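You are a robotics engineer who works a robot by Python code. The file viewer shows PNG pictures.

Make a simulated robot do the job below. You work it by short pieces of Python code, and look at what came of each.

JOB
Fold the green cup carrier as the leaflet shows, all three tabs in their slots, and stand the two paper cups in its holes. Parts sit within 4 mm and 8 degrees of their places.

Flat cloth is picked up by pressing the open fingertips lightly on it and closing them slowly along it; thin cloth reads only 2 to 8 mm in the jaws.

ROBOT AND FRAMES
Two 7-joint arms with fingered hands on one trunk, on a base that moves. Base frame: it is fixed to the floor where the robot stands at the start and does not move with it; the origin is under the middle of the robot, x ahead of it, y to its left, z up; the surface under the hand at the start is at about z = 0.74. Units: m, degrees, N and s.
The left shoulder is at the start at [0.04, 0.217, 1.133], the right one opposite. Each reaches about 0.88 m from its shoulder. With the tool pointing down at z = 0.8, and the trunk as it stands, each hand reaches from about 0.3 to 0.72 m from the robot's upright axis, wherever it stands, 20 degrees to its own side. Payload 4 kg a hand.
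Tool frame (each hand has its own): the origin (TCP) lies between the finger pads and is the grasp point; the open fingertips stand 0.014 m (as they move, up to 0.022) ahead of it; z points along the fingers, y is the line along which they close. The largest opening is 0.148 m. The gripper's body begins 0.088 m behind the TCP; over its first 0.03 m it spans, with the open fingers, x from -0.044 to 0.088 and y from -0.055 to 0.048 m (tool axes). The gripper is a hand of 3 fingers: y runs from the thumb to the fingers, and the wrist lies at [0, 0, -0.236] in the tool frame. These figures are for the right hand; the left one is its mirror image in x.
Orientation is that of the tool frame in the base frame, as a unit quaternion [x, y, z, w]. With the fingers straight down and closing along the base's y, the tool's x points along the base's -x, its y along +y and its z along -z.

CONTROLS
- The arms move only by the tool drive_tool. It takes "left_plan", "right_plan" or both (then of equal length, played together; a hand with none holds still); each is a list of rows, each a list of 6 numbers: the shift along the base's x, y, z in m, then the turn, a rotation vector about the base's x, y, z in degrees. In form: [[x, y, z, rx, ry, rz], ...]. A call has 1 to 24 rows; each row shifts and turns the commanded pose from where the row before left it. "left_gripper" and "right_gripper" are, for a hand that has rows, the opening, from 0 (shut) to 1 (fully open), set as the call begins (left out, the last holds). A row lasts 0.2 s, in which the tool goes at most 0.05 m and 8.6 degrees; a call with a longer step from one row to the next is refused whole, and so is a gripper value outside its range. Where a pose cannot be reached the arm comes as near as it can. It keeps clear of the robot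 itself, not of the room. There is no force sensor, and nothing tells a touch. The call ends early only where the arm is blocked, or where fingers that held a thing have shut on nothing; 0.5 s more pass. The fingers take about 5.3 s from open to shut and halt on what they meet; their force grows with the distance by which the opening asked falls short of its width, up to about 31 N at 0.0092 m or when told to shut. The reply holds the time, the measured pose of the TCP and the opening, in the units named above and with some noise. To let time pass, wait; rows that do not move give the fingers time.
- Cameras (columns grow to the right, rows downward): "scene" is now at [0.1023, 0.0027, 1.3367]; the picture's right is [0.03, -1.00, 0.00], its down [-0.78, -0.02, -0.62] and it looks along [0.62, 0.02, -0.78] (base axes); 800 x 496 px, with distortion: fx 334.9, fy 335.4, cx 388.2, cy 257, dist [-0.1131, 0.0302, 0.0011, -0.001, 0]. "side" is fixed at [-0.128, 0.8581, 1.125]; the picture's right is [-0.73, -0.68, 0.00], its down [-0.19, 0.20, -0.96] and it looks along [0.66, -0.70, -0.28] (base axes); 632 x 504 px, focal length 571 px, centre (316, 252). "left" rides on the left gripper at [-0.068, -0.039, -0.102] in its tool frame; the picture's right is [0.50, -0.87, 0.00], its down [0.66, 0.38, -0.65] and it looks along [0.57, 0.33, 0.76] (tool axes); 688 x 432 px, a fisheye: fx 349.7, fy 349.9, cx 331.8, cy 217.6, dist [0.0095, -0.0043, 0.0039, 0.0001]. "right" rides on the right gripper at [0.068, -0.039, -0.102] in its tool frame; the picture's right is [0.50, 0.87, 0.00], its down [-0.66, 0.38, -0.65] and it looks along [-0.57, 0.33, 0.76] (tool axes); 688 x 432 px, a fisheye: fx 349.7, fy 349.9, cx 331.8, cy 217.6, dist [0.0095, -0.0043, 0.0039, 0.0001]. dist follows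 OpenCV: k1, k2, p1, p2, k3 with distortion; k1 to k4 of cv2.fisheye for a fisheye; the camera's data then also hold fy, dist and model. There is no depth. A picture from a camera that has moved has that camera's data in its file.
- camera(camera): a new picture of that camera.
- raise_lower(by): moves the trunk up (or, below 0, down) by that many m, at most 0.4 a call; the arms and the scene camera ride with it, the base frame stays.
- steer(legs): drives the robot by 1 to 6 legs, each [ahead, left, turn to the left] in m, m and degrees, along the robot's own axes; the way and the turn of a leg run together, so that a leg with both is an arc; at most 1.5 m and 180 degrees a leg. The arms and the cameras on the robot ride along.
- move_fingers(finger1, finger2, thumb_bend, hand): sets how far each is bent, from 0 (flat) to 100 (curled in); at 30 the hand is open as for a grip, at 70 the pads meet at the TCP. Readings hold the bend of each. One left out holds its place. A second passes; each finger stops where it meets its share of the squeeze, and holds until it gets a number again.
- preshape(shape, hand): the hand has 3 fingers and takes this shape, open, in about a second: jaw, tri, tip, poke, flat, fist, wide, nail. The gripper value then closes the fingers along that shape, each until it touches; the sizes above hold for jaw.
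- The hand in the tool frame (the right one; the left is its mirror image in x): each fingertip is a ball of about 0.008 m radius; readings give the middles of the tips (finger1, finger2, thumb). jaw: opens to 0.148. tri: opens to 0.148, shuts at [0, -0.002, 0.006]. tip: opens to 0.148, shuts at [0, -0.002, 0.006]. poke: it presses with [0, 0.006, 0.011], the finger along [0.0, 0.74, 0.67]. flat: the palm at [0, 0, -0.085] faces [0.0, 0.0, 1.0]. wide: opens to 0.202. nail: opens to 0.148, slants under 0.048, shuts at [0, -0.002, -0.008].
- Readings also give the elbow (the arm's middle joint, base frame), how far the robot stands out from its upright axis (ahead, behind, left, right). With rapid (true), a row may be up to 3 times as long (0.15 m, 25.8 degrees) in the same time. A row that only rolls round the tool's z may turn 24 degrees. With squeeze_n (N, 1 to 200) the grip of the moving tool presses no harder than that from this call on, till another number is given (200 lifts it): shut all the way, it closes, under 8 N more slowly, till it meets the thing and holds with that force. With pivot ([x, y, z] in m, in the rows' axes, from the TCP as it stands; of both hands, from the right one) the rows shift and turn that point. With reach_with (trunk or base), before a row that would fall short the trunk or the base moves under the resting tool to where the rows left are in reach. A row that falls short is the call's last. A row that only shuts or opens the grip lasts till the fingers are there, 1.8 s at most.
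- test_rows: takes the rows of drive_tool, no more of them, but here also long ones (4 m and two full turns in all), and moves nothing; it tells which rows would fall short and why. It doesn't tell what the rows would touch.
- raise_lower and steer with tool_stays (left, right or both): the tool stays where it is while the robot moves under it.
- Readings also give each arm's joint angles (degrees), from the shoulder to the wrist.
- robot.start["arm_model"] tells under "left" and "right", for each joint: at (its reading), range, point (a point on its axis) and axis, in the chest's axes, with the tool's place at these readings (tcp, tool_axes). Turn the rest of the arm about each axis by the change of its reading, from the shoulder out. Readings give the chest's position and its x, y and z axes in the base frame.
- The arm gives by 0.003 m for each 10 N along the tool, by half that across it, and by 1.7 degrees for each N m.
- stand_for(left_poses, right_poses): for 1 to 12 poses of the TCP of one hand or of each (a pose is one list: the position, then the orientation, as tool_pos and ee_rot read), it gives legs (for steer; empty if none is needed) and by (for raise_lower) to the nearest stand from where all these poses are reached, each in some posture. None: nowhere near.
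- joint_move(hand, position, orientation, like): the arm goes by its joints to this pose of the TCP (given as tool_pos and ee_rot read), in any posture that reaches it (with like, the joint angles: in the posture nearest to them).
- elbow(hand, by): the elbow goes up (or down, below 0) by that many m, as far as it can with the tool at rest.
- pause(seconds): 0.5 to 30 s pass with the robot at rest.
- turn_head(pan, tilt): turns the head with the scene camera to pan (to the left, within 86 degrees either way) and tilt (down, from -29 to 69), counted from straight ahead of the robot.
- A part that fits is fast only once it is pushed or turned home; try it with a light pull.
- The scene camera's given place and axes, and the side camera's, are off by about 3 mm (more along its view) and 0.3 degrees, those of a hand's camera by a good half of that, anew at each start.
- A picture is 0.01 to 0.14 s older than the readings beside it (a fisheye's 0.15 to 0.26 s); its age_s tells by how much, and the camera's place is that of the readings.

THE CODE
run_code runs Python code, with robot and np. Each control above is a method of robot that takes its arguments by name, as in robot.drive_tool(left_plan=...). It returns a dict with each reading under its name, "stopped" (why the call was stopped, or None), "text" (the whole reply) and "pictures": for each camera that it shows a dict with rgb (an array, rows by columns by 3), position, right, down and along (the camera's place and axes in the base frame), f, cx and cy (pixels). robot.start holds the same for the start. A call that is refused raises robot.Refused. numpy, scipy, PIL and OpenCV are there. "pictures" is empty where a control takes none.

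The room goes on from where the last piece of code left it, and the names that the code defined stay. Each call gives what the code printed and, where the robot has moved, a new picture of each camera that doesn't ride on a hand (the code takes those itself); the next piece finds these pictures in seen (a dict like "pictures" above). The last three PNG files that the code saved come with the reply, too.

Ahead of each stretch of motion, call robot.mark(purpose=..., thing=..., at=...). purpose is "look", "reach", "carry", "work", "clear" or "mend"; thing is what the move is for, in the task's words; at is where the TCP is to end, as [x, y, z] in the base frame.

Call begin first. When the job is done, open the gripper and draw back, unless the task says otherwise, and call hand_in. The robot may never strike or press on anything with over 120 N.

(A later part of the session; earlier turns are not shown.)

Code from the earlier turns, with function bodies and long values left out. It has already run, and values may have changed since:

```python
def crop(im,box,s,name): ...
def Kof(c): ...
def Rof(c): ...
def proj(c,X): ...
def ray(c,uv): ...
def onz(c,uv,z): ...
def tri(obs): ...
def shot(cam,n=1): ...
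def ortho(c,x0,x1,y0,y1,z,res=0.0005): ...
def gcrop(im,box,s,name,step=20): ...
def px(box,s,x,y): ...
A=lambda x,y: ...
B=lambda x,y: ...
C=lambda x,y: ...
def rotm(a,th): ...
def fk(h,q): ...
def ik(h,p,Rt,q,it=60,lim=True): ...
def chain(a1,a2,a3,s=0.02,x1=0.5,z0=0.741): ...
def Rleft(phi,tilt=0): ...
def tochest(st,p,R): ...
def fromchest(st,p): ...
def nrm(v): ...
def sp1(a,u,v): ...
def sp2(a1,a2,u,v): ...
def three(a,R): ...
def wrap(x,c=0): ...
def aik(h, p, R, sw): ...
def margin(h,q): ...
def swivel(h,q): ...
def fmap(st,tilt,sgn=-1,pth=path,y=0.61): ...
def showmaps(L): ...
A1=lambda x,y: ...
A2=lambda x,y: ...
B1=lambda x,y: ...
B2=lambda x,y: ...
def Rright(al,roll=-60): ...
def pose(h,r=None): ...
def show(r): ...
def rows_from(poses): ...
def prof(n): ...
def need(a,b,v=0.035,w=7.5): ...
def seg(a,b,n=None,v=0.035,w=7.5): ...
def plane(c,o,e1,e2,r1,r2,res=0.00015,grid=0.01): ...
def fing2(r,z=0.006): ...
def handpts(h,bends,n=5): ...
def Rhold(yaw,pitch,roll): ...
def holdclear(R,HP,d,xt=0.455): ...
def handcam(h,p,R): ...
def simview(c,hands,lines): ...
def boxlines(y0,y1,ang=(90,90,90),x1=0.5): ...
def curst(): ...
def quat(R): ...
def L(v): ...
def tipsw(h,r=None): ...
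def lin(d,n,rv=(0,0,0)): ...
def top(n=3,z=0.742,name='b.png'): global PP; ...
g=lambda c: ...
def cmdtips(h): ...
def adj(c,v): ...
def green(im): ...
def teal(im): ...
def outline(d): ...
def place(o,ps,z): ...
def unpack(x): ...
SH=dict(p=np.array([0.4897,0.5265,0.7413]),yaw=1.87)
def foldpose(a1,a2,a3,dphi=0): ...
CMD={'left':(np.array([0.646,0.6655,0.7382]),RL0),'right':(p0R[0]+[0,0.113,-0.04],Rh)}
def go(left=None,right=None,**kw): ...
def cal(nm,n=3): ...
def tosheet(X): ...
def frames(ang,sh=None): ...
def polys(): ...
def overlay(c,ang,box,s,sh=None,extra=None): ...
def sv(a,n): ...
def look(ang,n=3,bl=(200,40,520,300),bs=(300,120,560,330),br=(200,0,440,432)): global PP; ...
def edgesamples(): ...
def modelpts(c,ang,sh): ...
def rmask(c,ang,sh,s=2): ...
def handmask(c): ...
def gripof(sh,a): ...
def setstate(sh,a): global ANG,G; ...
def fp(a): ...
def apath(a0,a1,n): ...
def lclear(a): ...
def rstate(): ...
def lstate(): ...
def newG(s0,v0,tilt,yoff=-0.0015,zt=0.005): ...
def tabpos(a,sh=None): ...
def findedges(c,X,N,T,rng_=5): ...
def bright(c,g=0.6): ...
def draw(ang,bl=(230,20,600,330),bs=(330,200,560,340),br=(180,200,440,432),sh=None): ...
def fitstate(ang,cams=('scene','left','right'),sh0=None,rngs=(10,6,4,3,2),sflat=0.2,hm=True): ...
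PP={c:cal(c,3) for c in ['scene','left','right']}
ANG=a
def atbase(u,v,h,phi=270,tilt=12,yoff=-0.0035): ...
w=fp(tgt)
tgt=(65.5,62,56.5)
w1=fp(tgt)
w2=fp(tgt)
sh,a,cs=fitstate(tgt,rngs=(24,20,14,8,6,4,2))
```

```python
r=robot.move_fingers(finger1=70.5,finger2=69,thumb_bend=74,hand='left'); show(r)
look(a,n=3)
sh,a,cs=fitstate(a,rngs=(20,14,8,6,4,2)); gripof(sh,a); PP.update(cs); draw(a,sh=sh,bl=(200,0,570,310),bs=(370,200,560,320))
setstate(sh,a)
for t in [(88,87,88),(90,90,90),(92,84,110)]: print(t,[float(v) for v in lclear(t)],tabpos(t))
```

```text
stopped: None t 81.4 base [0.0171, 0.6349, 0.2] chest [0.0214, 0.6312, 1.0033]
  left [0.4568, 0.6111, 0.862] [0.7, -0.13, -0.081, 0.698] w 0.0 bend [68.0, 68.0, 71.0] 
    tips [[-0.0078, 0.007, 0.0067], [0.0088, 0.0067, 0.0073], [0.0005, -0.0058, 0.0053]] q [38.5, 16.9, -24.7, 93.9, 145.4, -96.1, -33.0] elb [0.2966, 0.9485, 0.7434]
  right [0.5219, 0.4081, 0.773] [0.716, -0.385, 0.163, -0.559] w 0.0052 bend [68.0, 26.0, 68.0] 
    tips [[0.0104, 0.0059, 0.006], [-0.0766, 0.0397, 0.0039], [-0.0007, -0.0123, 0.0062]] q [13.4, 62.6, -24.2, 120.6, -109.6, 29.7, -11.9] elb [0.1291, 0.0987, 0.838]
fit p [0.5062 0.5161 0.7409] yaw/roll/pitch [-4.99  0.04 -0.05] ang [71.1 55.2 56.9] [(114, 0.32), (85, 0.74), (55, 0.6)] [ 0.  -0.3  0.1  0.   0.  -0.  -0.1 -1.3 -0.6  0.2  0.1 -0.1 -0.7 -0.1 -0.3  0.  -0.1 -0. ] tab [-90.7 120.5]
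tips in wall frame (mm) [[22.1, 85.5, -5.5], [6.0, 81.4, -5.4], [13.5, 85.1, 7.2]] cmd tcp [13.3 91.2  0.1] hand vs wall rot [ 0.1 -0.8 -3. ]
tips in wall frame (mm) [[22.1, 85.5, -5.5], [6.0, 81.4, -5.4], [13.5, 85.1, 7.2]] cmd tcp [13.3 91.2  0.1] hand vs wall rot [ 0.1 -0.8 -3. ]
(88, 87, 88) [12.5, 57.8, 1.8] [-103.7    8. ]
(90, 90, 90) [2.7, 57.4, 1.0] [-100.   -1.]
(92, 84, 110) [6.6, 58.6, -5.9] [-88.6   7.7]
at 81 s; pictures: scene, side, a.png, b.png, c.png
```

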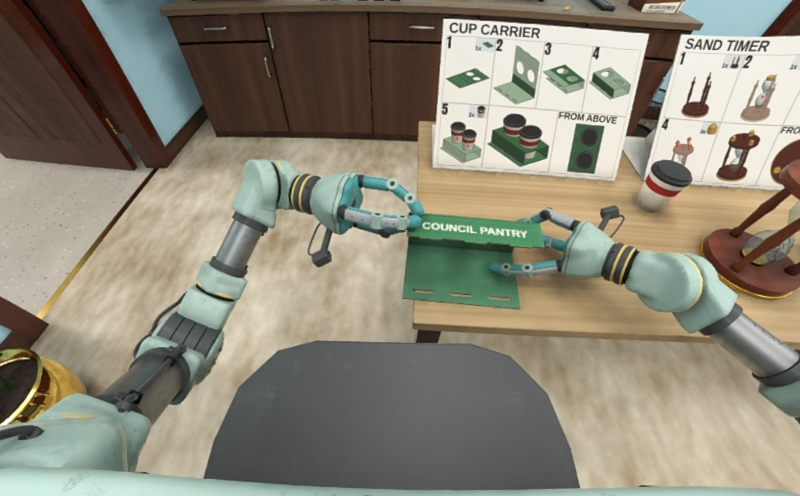

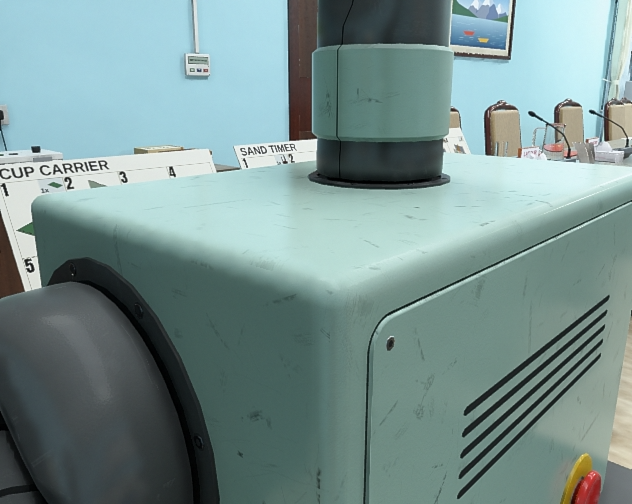

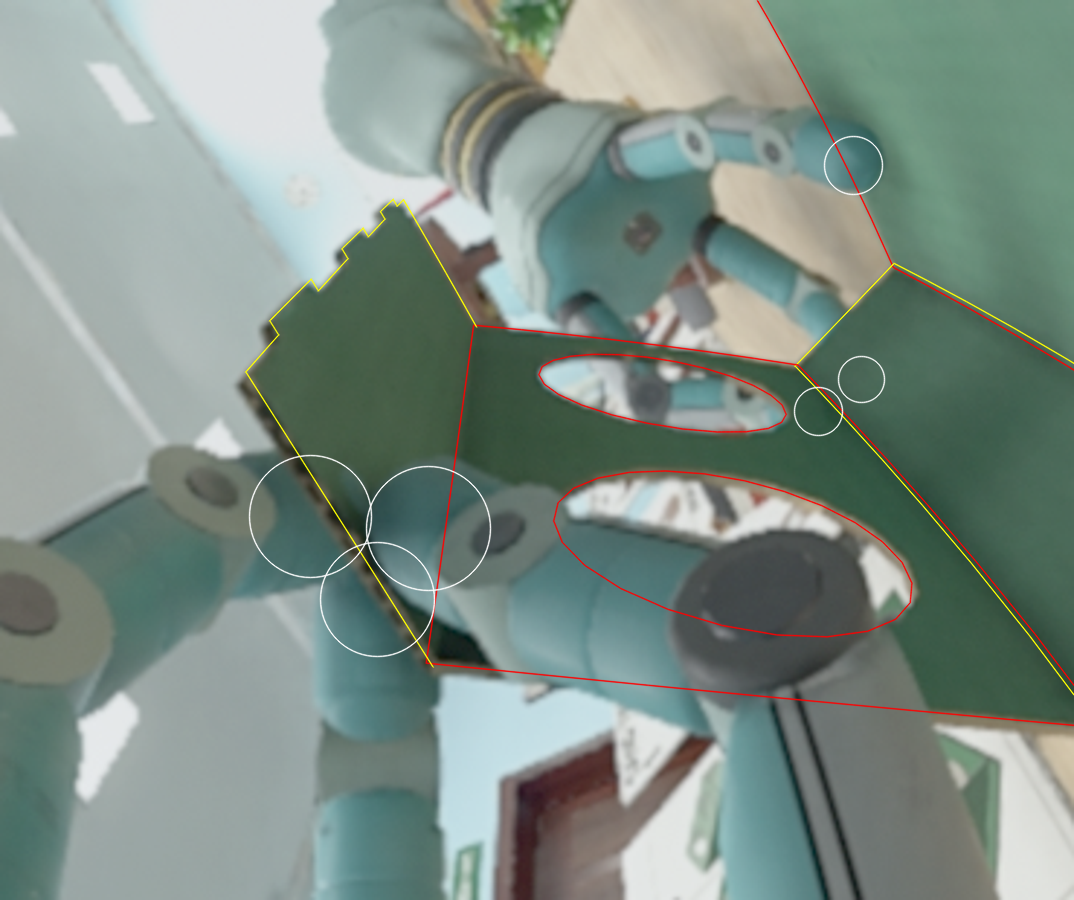

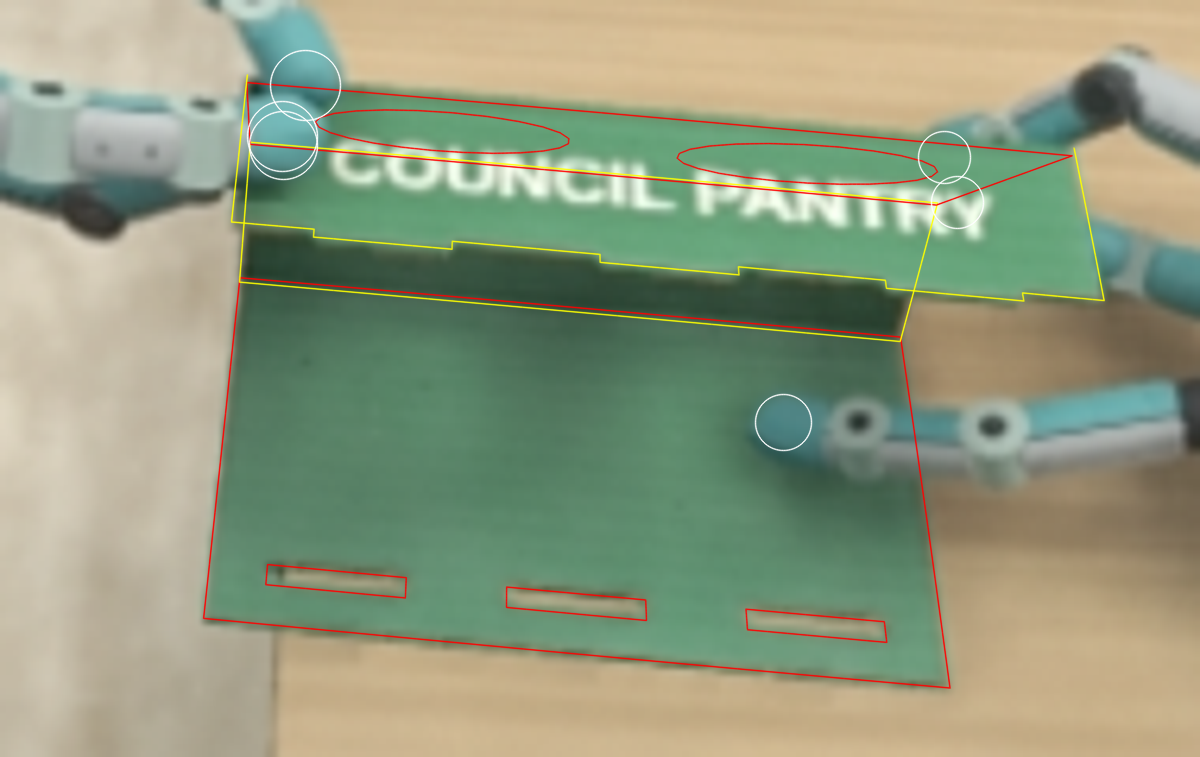

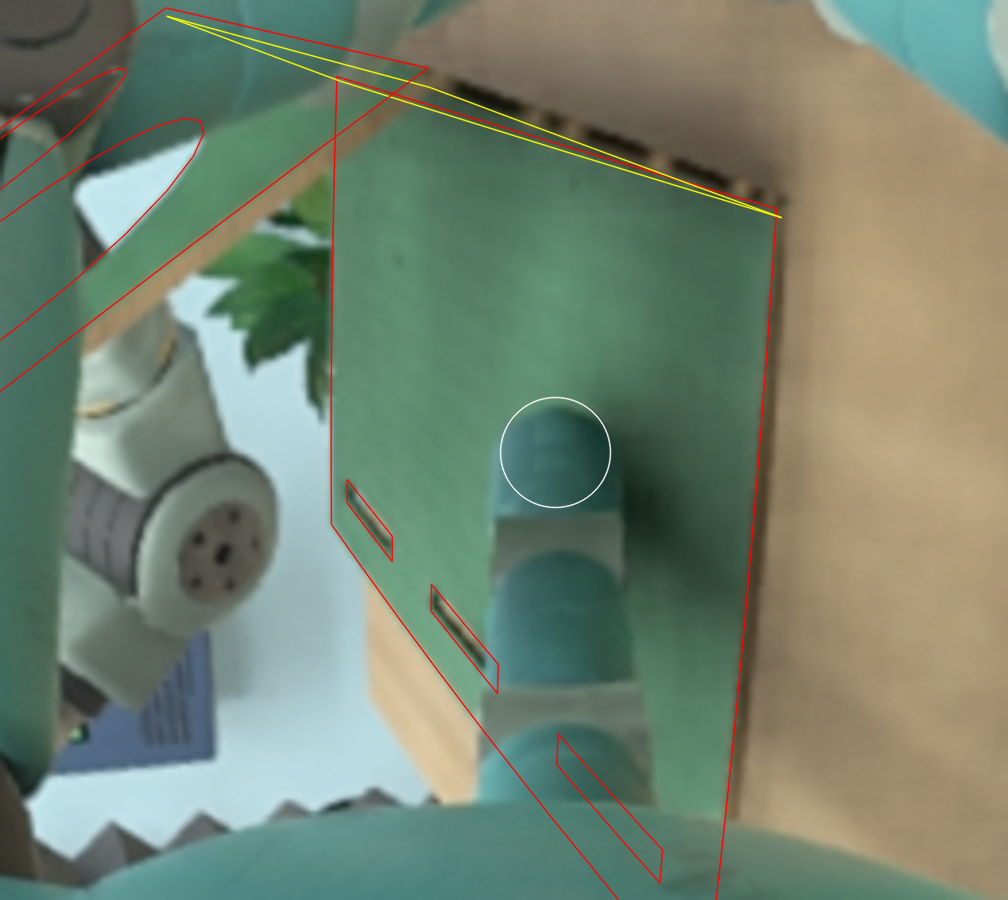

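```python
SH.update(p=np.array([0.5058,0.5159,0.741]),yaw=-5.03)
tgt=(90,86,94)
robot.mark(purpose='work',thing='green cup carrier: set the three tabs in their slots',at=L(fp((90,90,90))[0]))
r=go(left=[fp(t) for t in apath(ANG,tgt,12)]); lstate(); rstate()
look(tgt,n=5)
sh,a,cs=fitstate(tgt,rngs=(20,14,8,6,4,2)); gripof(sh,a); PP.update(cs); draw(a,sh=sh,bl=(200,0,570,310),bs=(385,220,545,320))
```

```text
stopped: None t 84.3 base [0.0171, 0.6349, 0.2] chest [0.0209, 0.631, 1.0033]
  left [0.4151, 0.6157, 0.7794] [-0.522, 0.578, -0.427, -0.46] w 0.0001 bend [68.0, 68.0, 71.0] 
    tips [[-0.0078, 0.007, 0.0067], [0.0092, 0.0063, 0.0066], [0.0005, -0.0058, 0.0053]] q [19.5, 4.8, -5.7, 112.3, 125.7, -116.6, -100.9] elb [0.2089, 0.8794, 0.6716]
  right [0.5219, 0.4081, 0.773] [0.716, -0.385, 0.163, -0.559] w 0.0052 bend [68.0, 26.0, 68.0] 
    tips [[0.0104, 0.0059, 0.006], [-0.0766, 0.0397, 0.0039], [-0.0007, -0.0123, 0.0062]] q [13.5, 62.5, -24.2, 120.6, -109.6, 29.7, -11.9] elb [0.1304, 0.1005, 0.8365]
left give [ 0.6  0.2 -0.3] [ 0.26 -0.01 -0.14]
right give [-0.1  0.4  4.7] [ 1.5   1.19 -0.17] finger r/lat/z [86.2  3.9  3.9] tip [0.46   0.4638 0.7501]
fit p [0.5058 0.5159 0.7409] yaw/roll/pitch [-4.93  0.12  0.15] ang [88.2 88.3 92. ] [(131, 0.29), (67, 0.76), (62, 0.74)] [ 0.2 -0.   0.2 -0.   0.   0.   0.   0.2  0.4 -0.1  0.  -0.2 -0.7  0.3  0.6 -0.1  0.1 -0.2] tab [-99.6   5. ]
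tips in wall frame (mm) [[21.7, 86.8, -6.8], [5.1, 83.3, -6.7], [12.9, 86.3, 5.7]] cmd tcp [12.2 91.4 -0.7] hand vs wall rot [ 0.2 -2.1 -3.1]
at 84 s; pictures: scene, side, a.png, b.png, c.png
```

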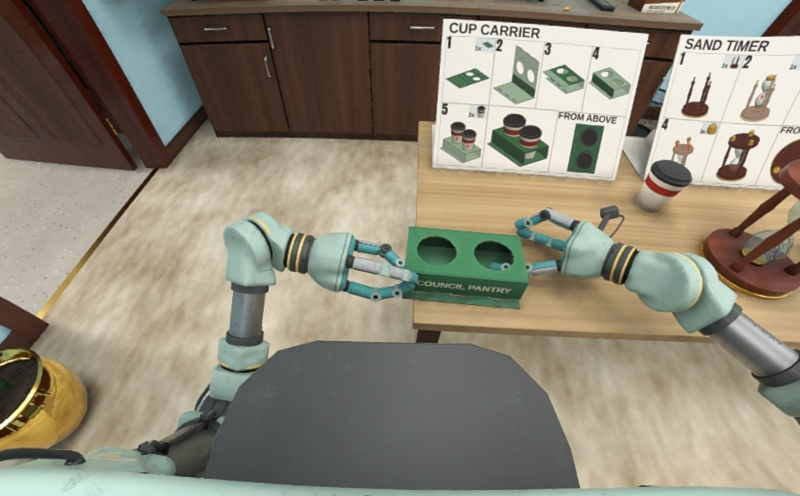

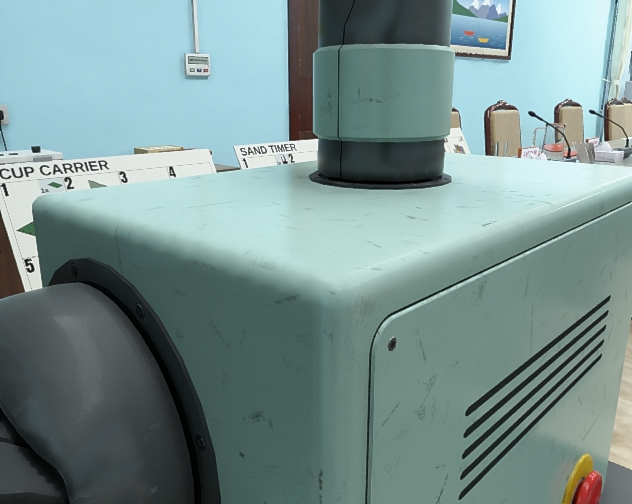

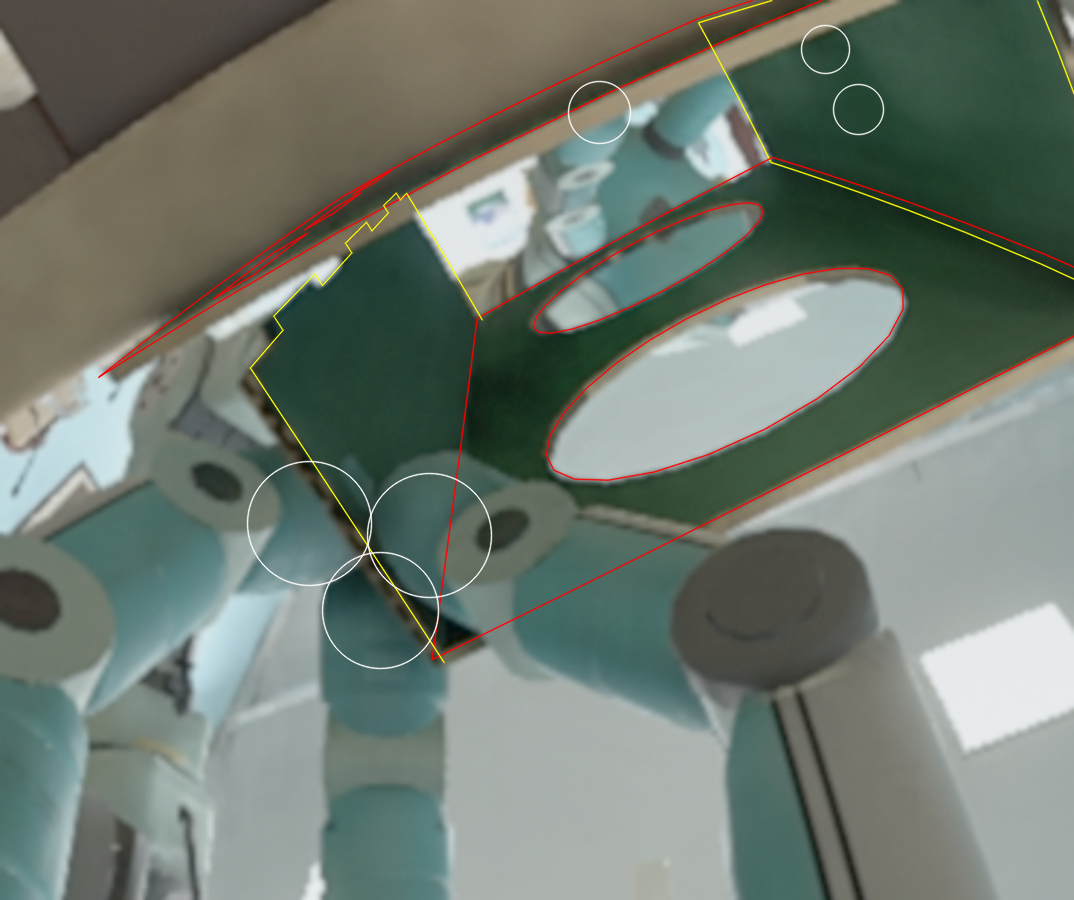

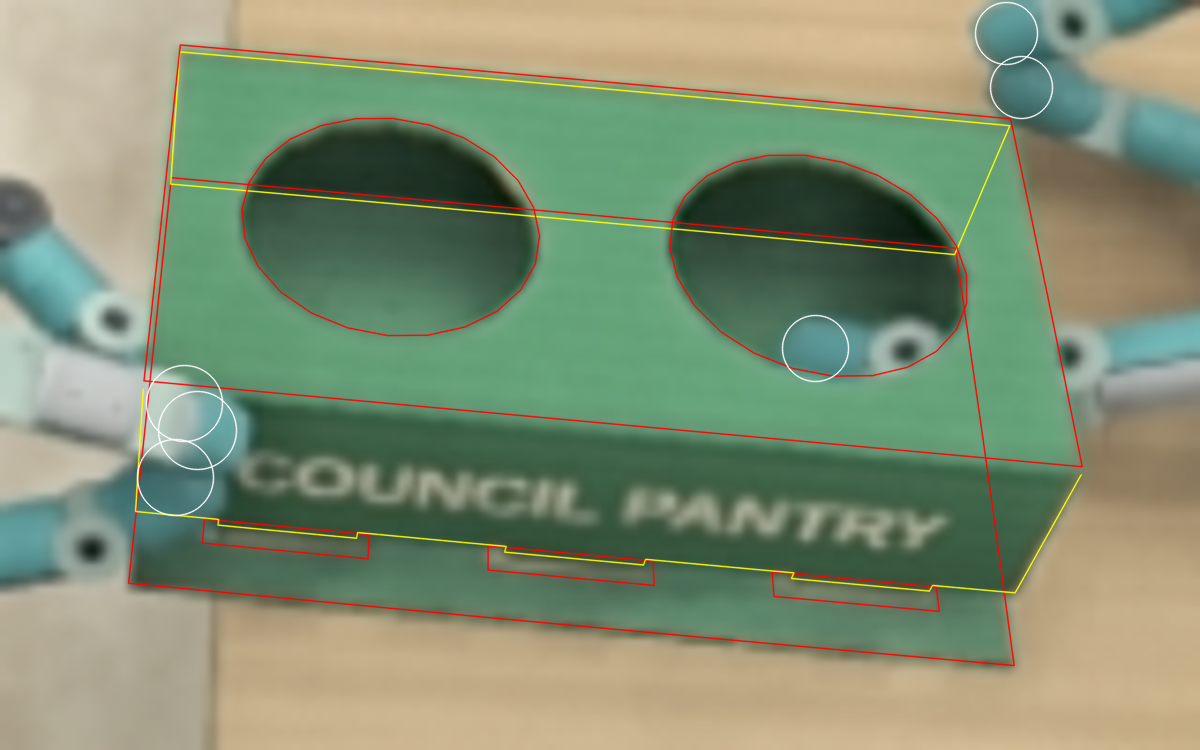

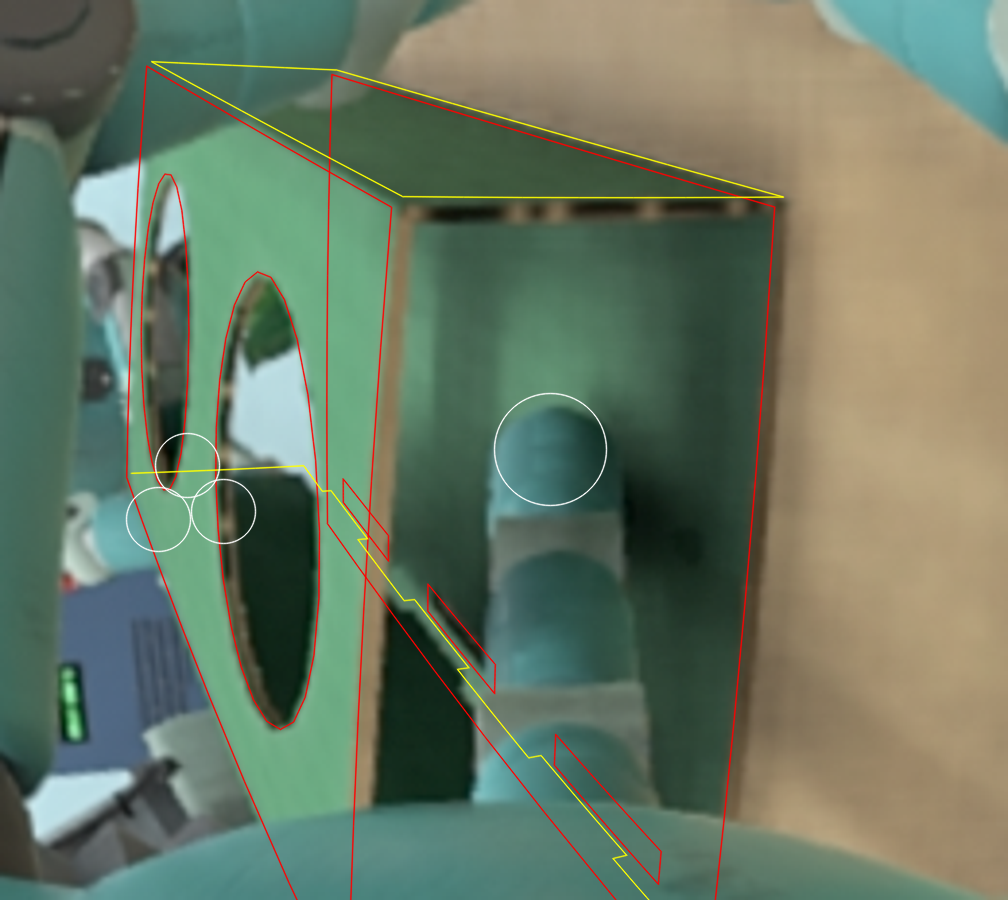

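```python
setstate(sh,a)
seat=fp((90,90,90.2)); print(tosheet(CMD['left'][0]),tosheet(seat[0]))
dz=lambda w,d:(w[0]+[0,0,d],w[1])
r=go(left=[dz(seat,0.004),dz(seat,0.0015),dz(seat,-0.0005),dz(seat,-0.002),dz(seat,-0.0025)]); lstate(); rstate()
tgt=(90,90,90); look(tgt,n=5)
sh,a,cs=fitstate(tgt,rngs=(10,8,6,4,2),sflat=0.4); gripof(sh,a); PP.update(cs); draw(a,sh=sh,bl=(200,0,570,310),bs=(385,220,545,320))
gcrop(bright(PP['left'],0.5)['rgb'],(215,60,365,190),7,'c.png')
```

```text
tips in wall frame (mm) [[21.7, 86.8, -6.8], [5.1, 83.3, -6.7], [12.9, 86.3, 5.7]] cmd tcp [12.2 91.4 -0.7] hand vs wall rot [ 0.2 -2.1 -3.1]
[-0.0995  0.0913  0.0387] [-0.1006  0.0914  0.0328]
stopped: None t 85.8 base [0.0172, 0.6349, 0.2] chest [0.0209, 0.631, 1.0033]
  left [0.4158, 0.6153, 0.7729] [-0.514, 0.582, -0.436, -0.455] w 0.0003 bend [68.0, 67.0, 71.0] 
    tips [[-0.0076, 0.0082, 0.006], [0.0096, 0.0076, 0.0065], [0.0, -0.0057, 0.0053]] q [18.5, 4.1, -5.1, 111.9, 125.3, -116.8, -103.7] elb [0.1987, 0.8741, 0.6673]
  right [0.5219, 0.4082, 0.7729] [0.716, -0.385, 0.163, -0.559] w 0.0052 bend [68.0, 26.0, 68.0] 
    tips [[0.0104, 0.0059, 0.006], [-0.0766, 0.0397, 0.0039], [-0.0007, -0.0123, 0.0062]] q [13.5, 62.5, -24.3, 120.5, -109.5, 29.7, -12.0] elb [0.1288, 0.0991, 0.8343]
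left give [ 2.4 -0.4  1.6] [-0.01 -0.   -0.19]
right give [-0.1  0.5  4.6] [ 1.5   1.19 -0.17] finger r/lat/z [86.2  3.9  3.9] tip [0.46   0.4639 0.75  ]
fit p [0.5056 0.516  0.741 ] yaw/roll/pitch [-4.91  0.06 -0.09] ang [90.8 89.5 91.2] [(130, 0.32), (59, 0.78), (71, 0.99)] [ 0.2 -0.2  0.2  0.   0.   0.  -0.7  0.1 -0.4  0.  -0.1 -0.  -0.6  0.4 -0.2 -0.1 -0.1 -0.1] tab [-99.4  -1.5]
tips in wall frame (mm) [[21.6, 87.0, -5.8], [4.9, 83.0, -5.5], [13.8, 86.1, 7.9]] cmd tcp [14.4 91.4 -0.2] hand vs wall rot [ 0.2 -0.9 -3.2]
at 86 s; pictures: scene, side, a.png, b.png, c.png
```

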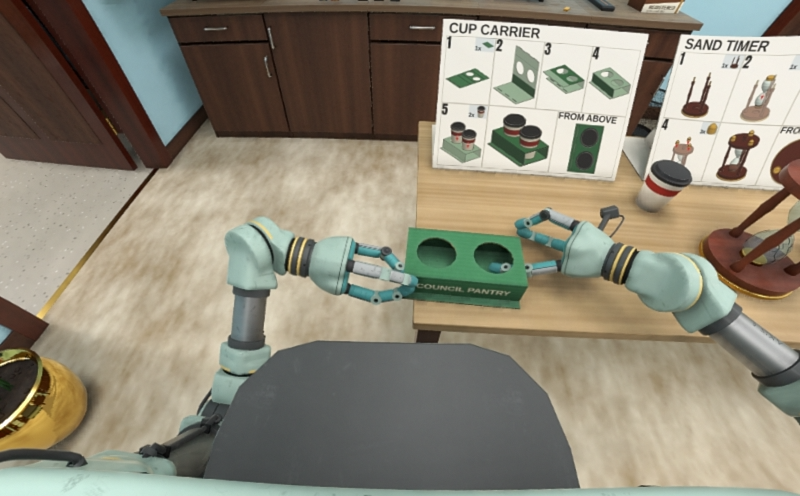

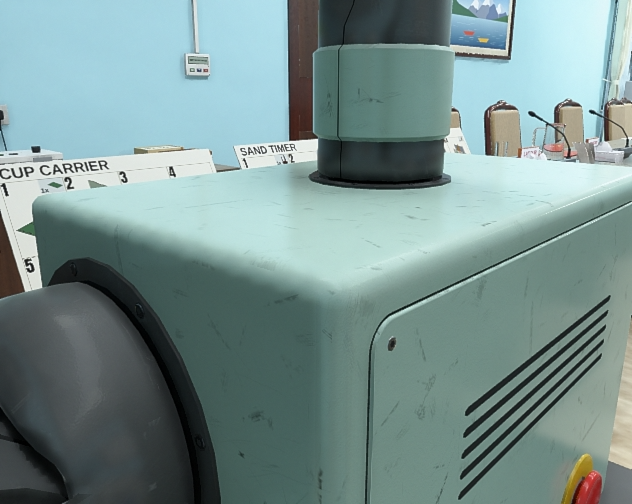

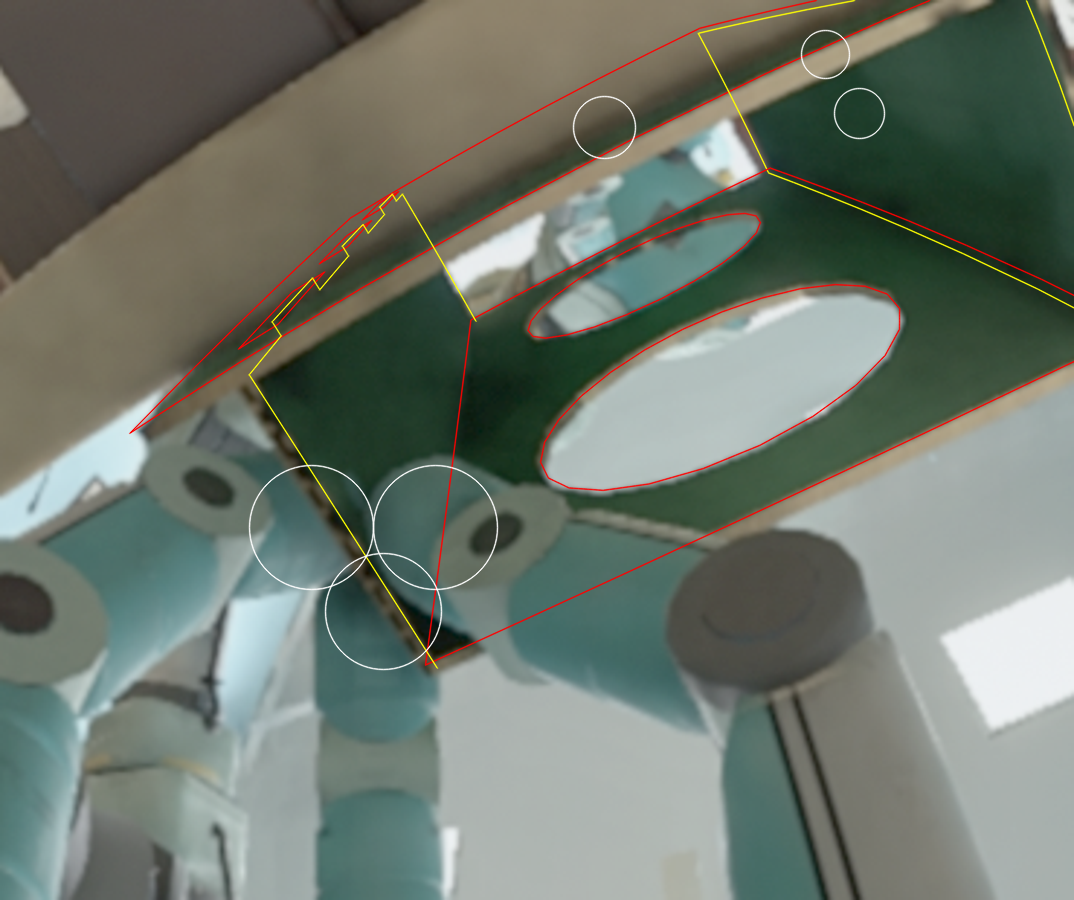

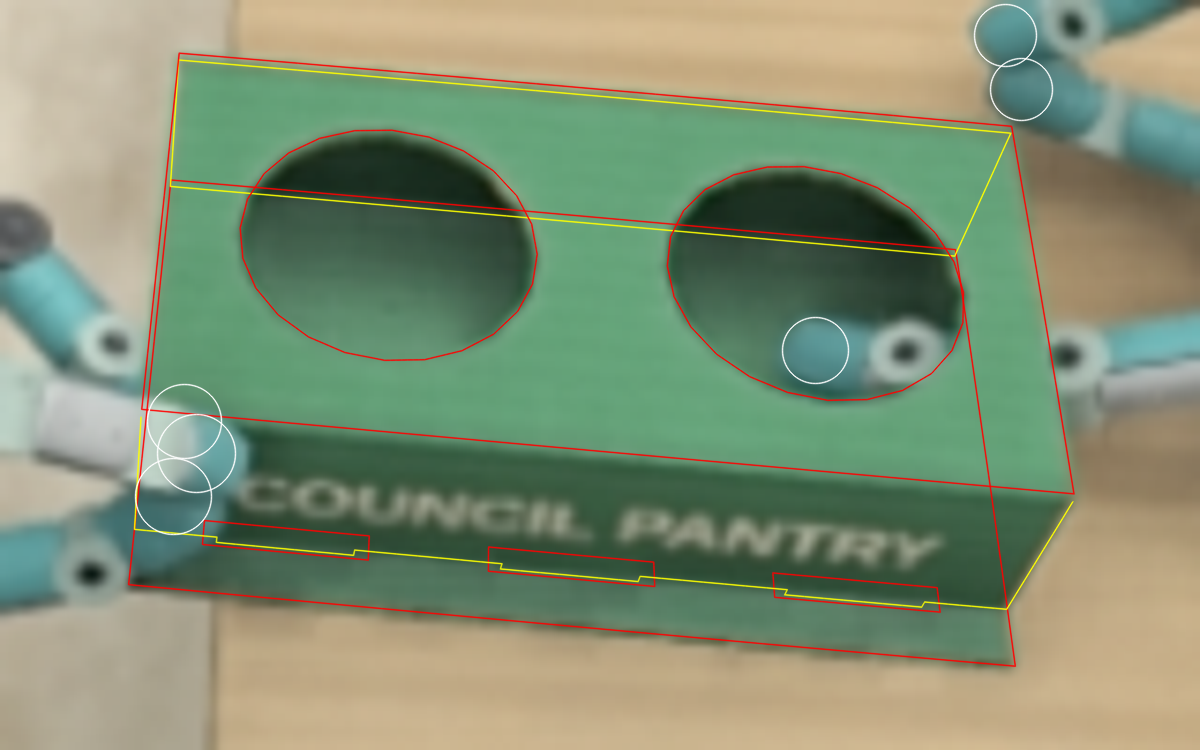

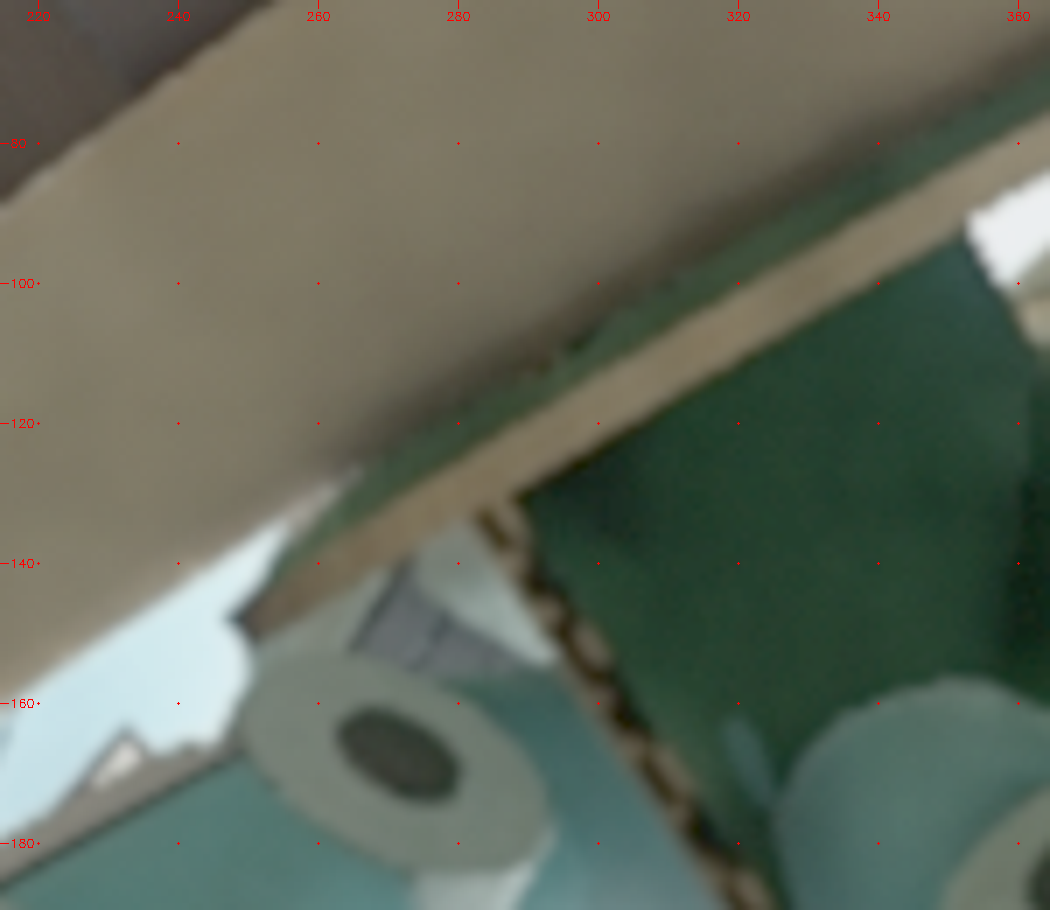

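```python
robot.mark(purpose='work',thing='green cup carrier: try the tabs with a light pull',at=L(dz(seat,0.0035)[0]))
r=go(left=[dz(seat,0.0),dz(seat,0.002),dz(seat,0.0035)]); lstate(); rstate()
tgt=(90,89,90); look(tgt,n=5)
sh,a,cs=fitstate(tgt,rngs=(10,8,6,4,2),sflat=0.8); gripof(sh,a); PP.update(cs); draw(a,sh=sh,bl=(200,0,570,310),bs=(385,220,545,320))
gcrop(bright(PP['left'],0.5)['rgb'],(215,60,365,190),7,'c.png')
```

```text
stopped: None t 87.1 base [0.0171, 0.6349, 0.2] chest [0.0208, 0.6312, 1.0033]
  left [0.4147, 0.6176, 0.7769] [-0.514, 0.582, -0.435, -0.456] w 0.0005 bend [68.0, 67.0, 70.0] 
    tips [[-0.0073, 0.0084, 0.0082], [0.0099, 0.007, 0.0084], [-0.0004, -0.0056, 0.0056]] q [19.0, 4.7, -5.4, 112.4, 125.6, -116.5, -102.8] elb [0.2041, 0.8768, 0.6689]
  right [0.522, 0.4083, 0.7731] [0.716, -0.385, 0.164, -0.559] w 0.0052 bend [68.0, 25.0, 68.0] 
    tips [[0.0104, 0.0059, 0.006], [-0.0765, 0.0404, 0.0036], [-0.0007, -0.0123, 0.0062]] q [13.4, 62.5, -24.2, 120.6, -109.8, 29.7, -11.8] elb [0.1286, 0.0988, 0.8334]
left give [ 1.3  1.9 -0.4] [ 0.    0.12 -0.29]
right give [0.  0.6 4.8] [ 1.46  1.11 -0.24] finger r/lat/z [86.4  3.3  3.6] tip [0.4598 0.4637 0.7495]
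fit p [0.505  0.5169 0.7411] yaw/roll/pitch [-4.57  0.17 -0.07] ang [86.9 90.7 90.5] [(131, 0.27), (68, 0.8), (62, 0.79)] [ 0.1 -0.1  0.1  0.   0.  -0.  -0.3 -0.2 -0.4  0.  -0.  -0.  -0.2  0.8 -0.2 -0.2 -0.  -0.1] tab [-99.    3.1]
tips in wall frame (mm) [[23.1, 86.8, -8.0], [6.3, 83.1, -7.9], [14.9, 87.8, 5.4]] cmd tcp [13.4 91.2 -1.3] hand vs wall rot [ 0.6 -4.2 -3.3]
at 87 s; pictures: scene, side, a.png, b.png, c.png
```

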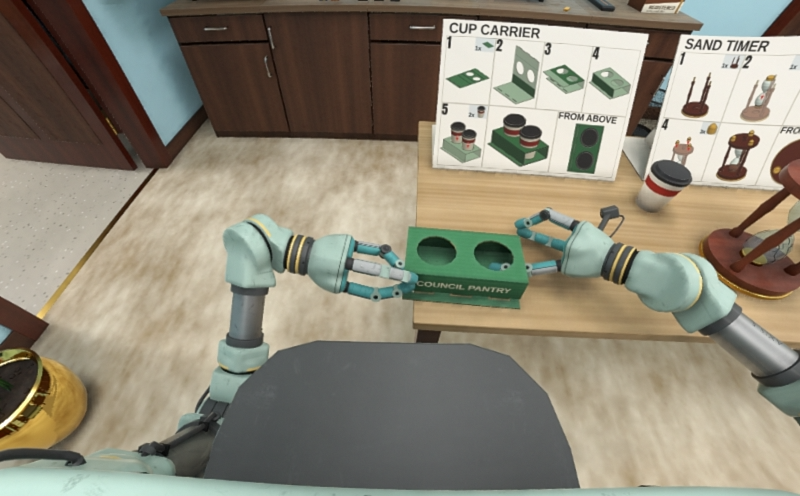

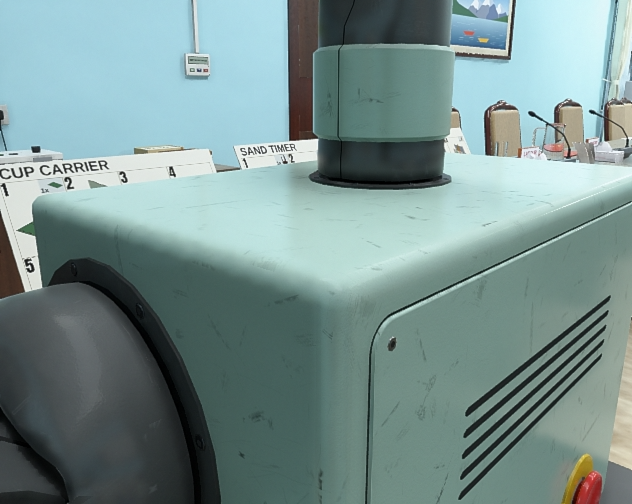

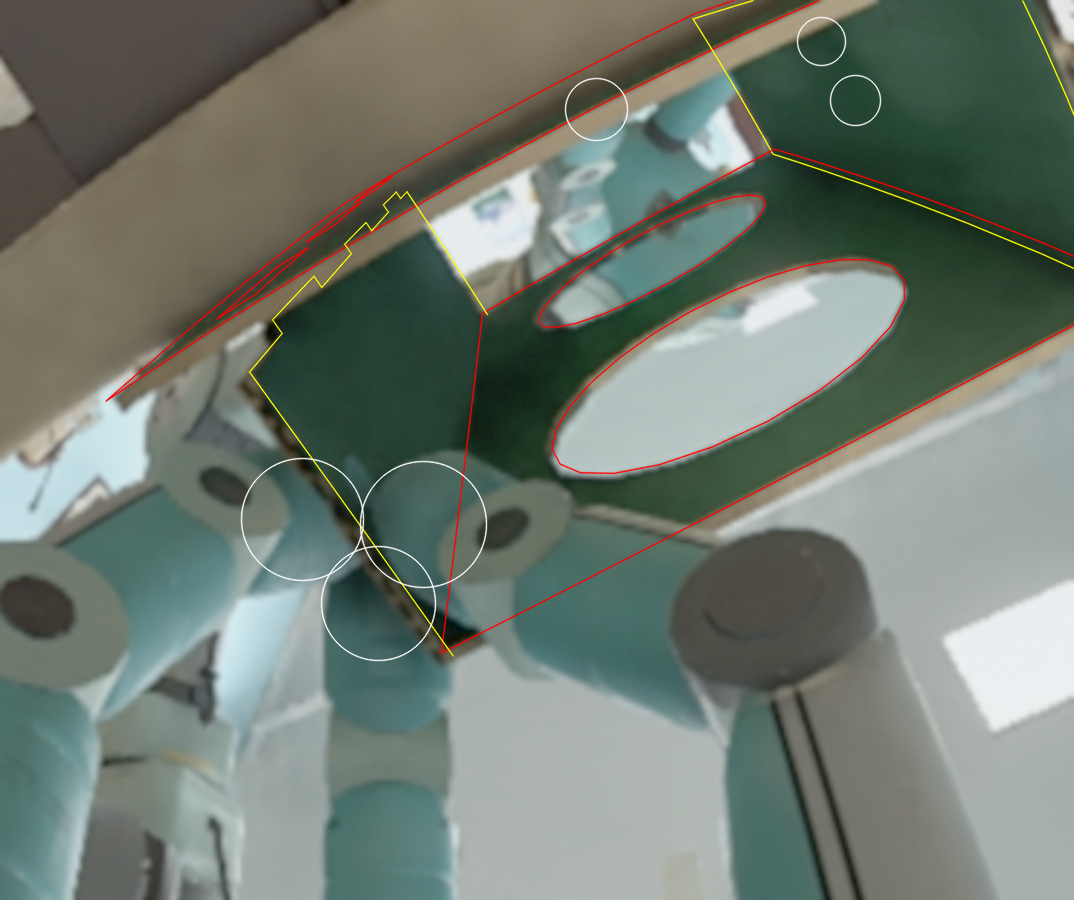

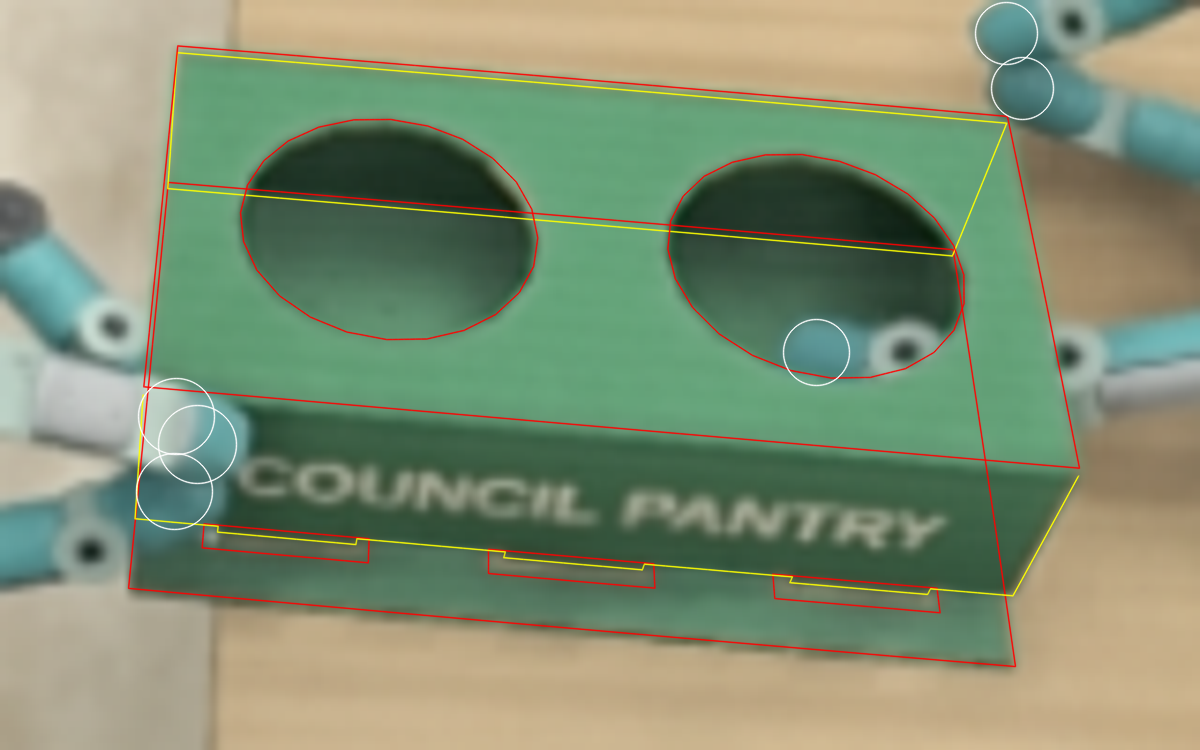

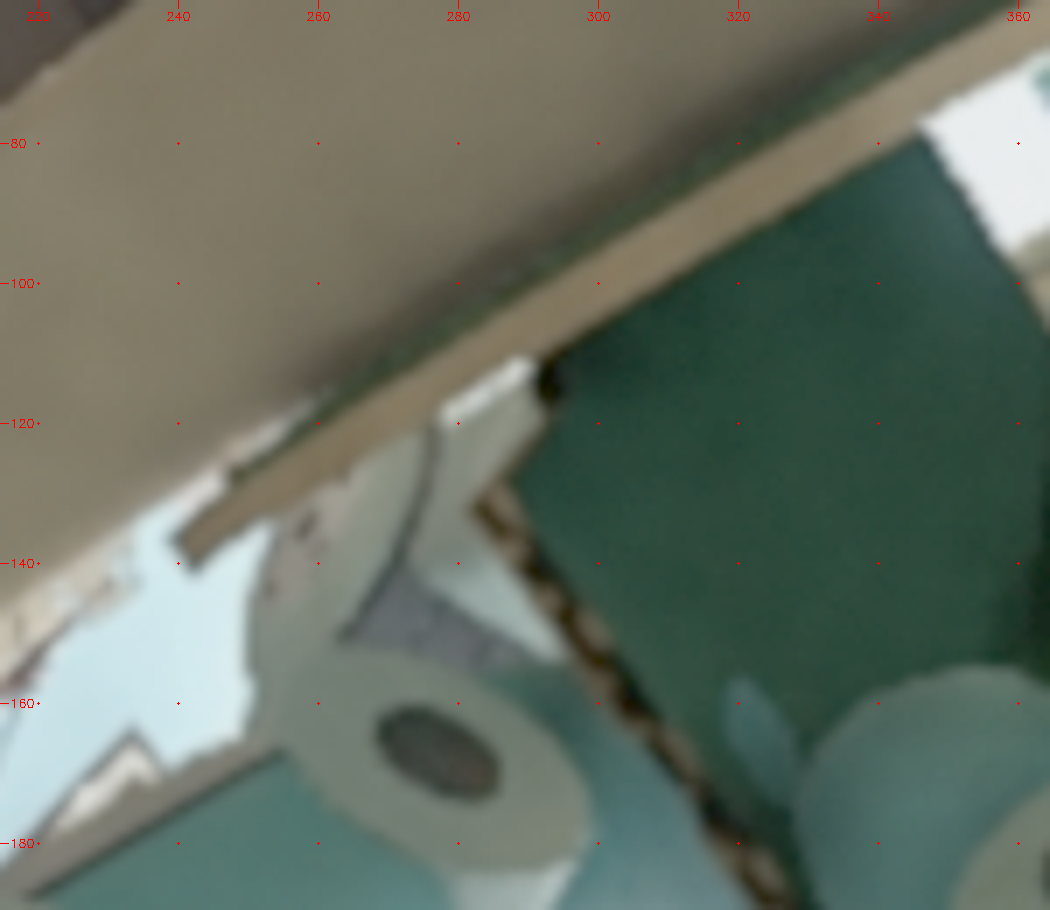

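```python
setstate(sh,a)
seat=fp((90,90,89.6)); print(tosheet(CMD['left'][0]),tosheet(seat[0]),[float(v) for v in lclear((90,90,90))])
robot.mark(purpose='work',thing='green cup carrier: press the three tabs home',at=L(seat[0]))
r=go(left=[dz(seat,0.004),dz(seat,0.002),dz(seat,0.0),dz(seat,-0.002),dz(seat,-0.004),dz(seat,-0.005),dz(seat,-0.005)]); lstate(); rstate()
tgt=(90,90,90); look(tgt,n=5)
sh,a,cs=fitstate(tgt,rngs=(10,8,6,4,2),sflat=0.4); gripof(sh,a); PP.update(cs); draw(a,sh=sh,bl=(200,0,570,310),bs=(385,220,545,320))
gcrop(bright(PP['left'],0.5)['rgb'],(215,60,365,190),7,'c.png')
```

```text
tips in wall frame (mm) [[23.1, 86.8, -8.0], [6.3, 83.1, -7.9], [14.9, 87.8, 5.4]] cmd tcp [13.4 91.2 -1.3] hand vs wall rot [ 0.6 -4.2 -3.3]
[-0.0992  0.0911  0.0363] [-0.1014  0.0912  0.0316] [1.1, 58.8, 0.5]
stopped: None t 88.9 base [0.0172, 0.6349, 0.2] chest [0.0207, 0.631, 1.0041]
  left [0.4122, 0.6165, 0.7729] [-0.504, 0.584, -0.451, -0.449] w 0.0 bend [70.0, 67.0, 70.0] 
    tips [[-0.0045, 0.0058, 0.0067], [0.011, 0.0037, 0.007], [-0.0005, -0.007, 0.006]] q [17.6, 3.2, -3.8, 112.3, 125.5, -117.7, -105.5] elb [0.1976, 0.8681, 0.6651]
  right [0.5218, 0.4083, 0.773] [0.715, -0.384, 0.164, -0.56] w 0.0052 bend [68.0, 26.0, 68.0] 
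    tips [[0.0104, 0.0059, 0.006], [-0.0766, 0.0396, 0.004], [-0.0007, -0.0123, 0.0062]] q [13.4, 62.4, -24.2, 120.5, -109.9, 29.7, -11.8] elb [0.1292, 0.1005, 0.8318]
left give [1.  0.5 5.3] [-0.78 -0.34  0.1 ]
right give [-0.2  0.6  4.7] [ 1.58  0.98 -0.18] finger r/lat/z [86.1  4.   4. ] tip [0.4601 0.4641 0.75  ]
fit p [0.5051 0.5168 0.741 ] yaw/roll/pitch [-4.64  0.02  0.04] ang [87.4 91.4 88.3] [(132, 0.29), (68, 0.83), (61, 0.75)] [ 0.1 -0.1  0.2  0.   0.   0.   0.4 -0.   0.1  0.1  0.1 -0.  -0.4  1.   0.3 -0.1  0.  -0.1] tab [-100.3    1.1]
tips in wall frame (mm) [[21.6, 86.2, -7.0], [6.3, 82.9, -6.8], [16.0, 86.0, 5.2]] cmd tcp [20.6 91.2 -2.6] hand vs wall rot [ 0.6 -6.7 -3.3]
at 89 s; pictures: scene, side, a.png, b.png, c.png
```

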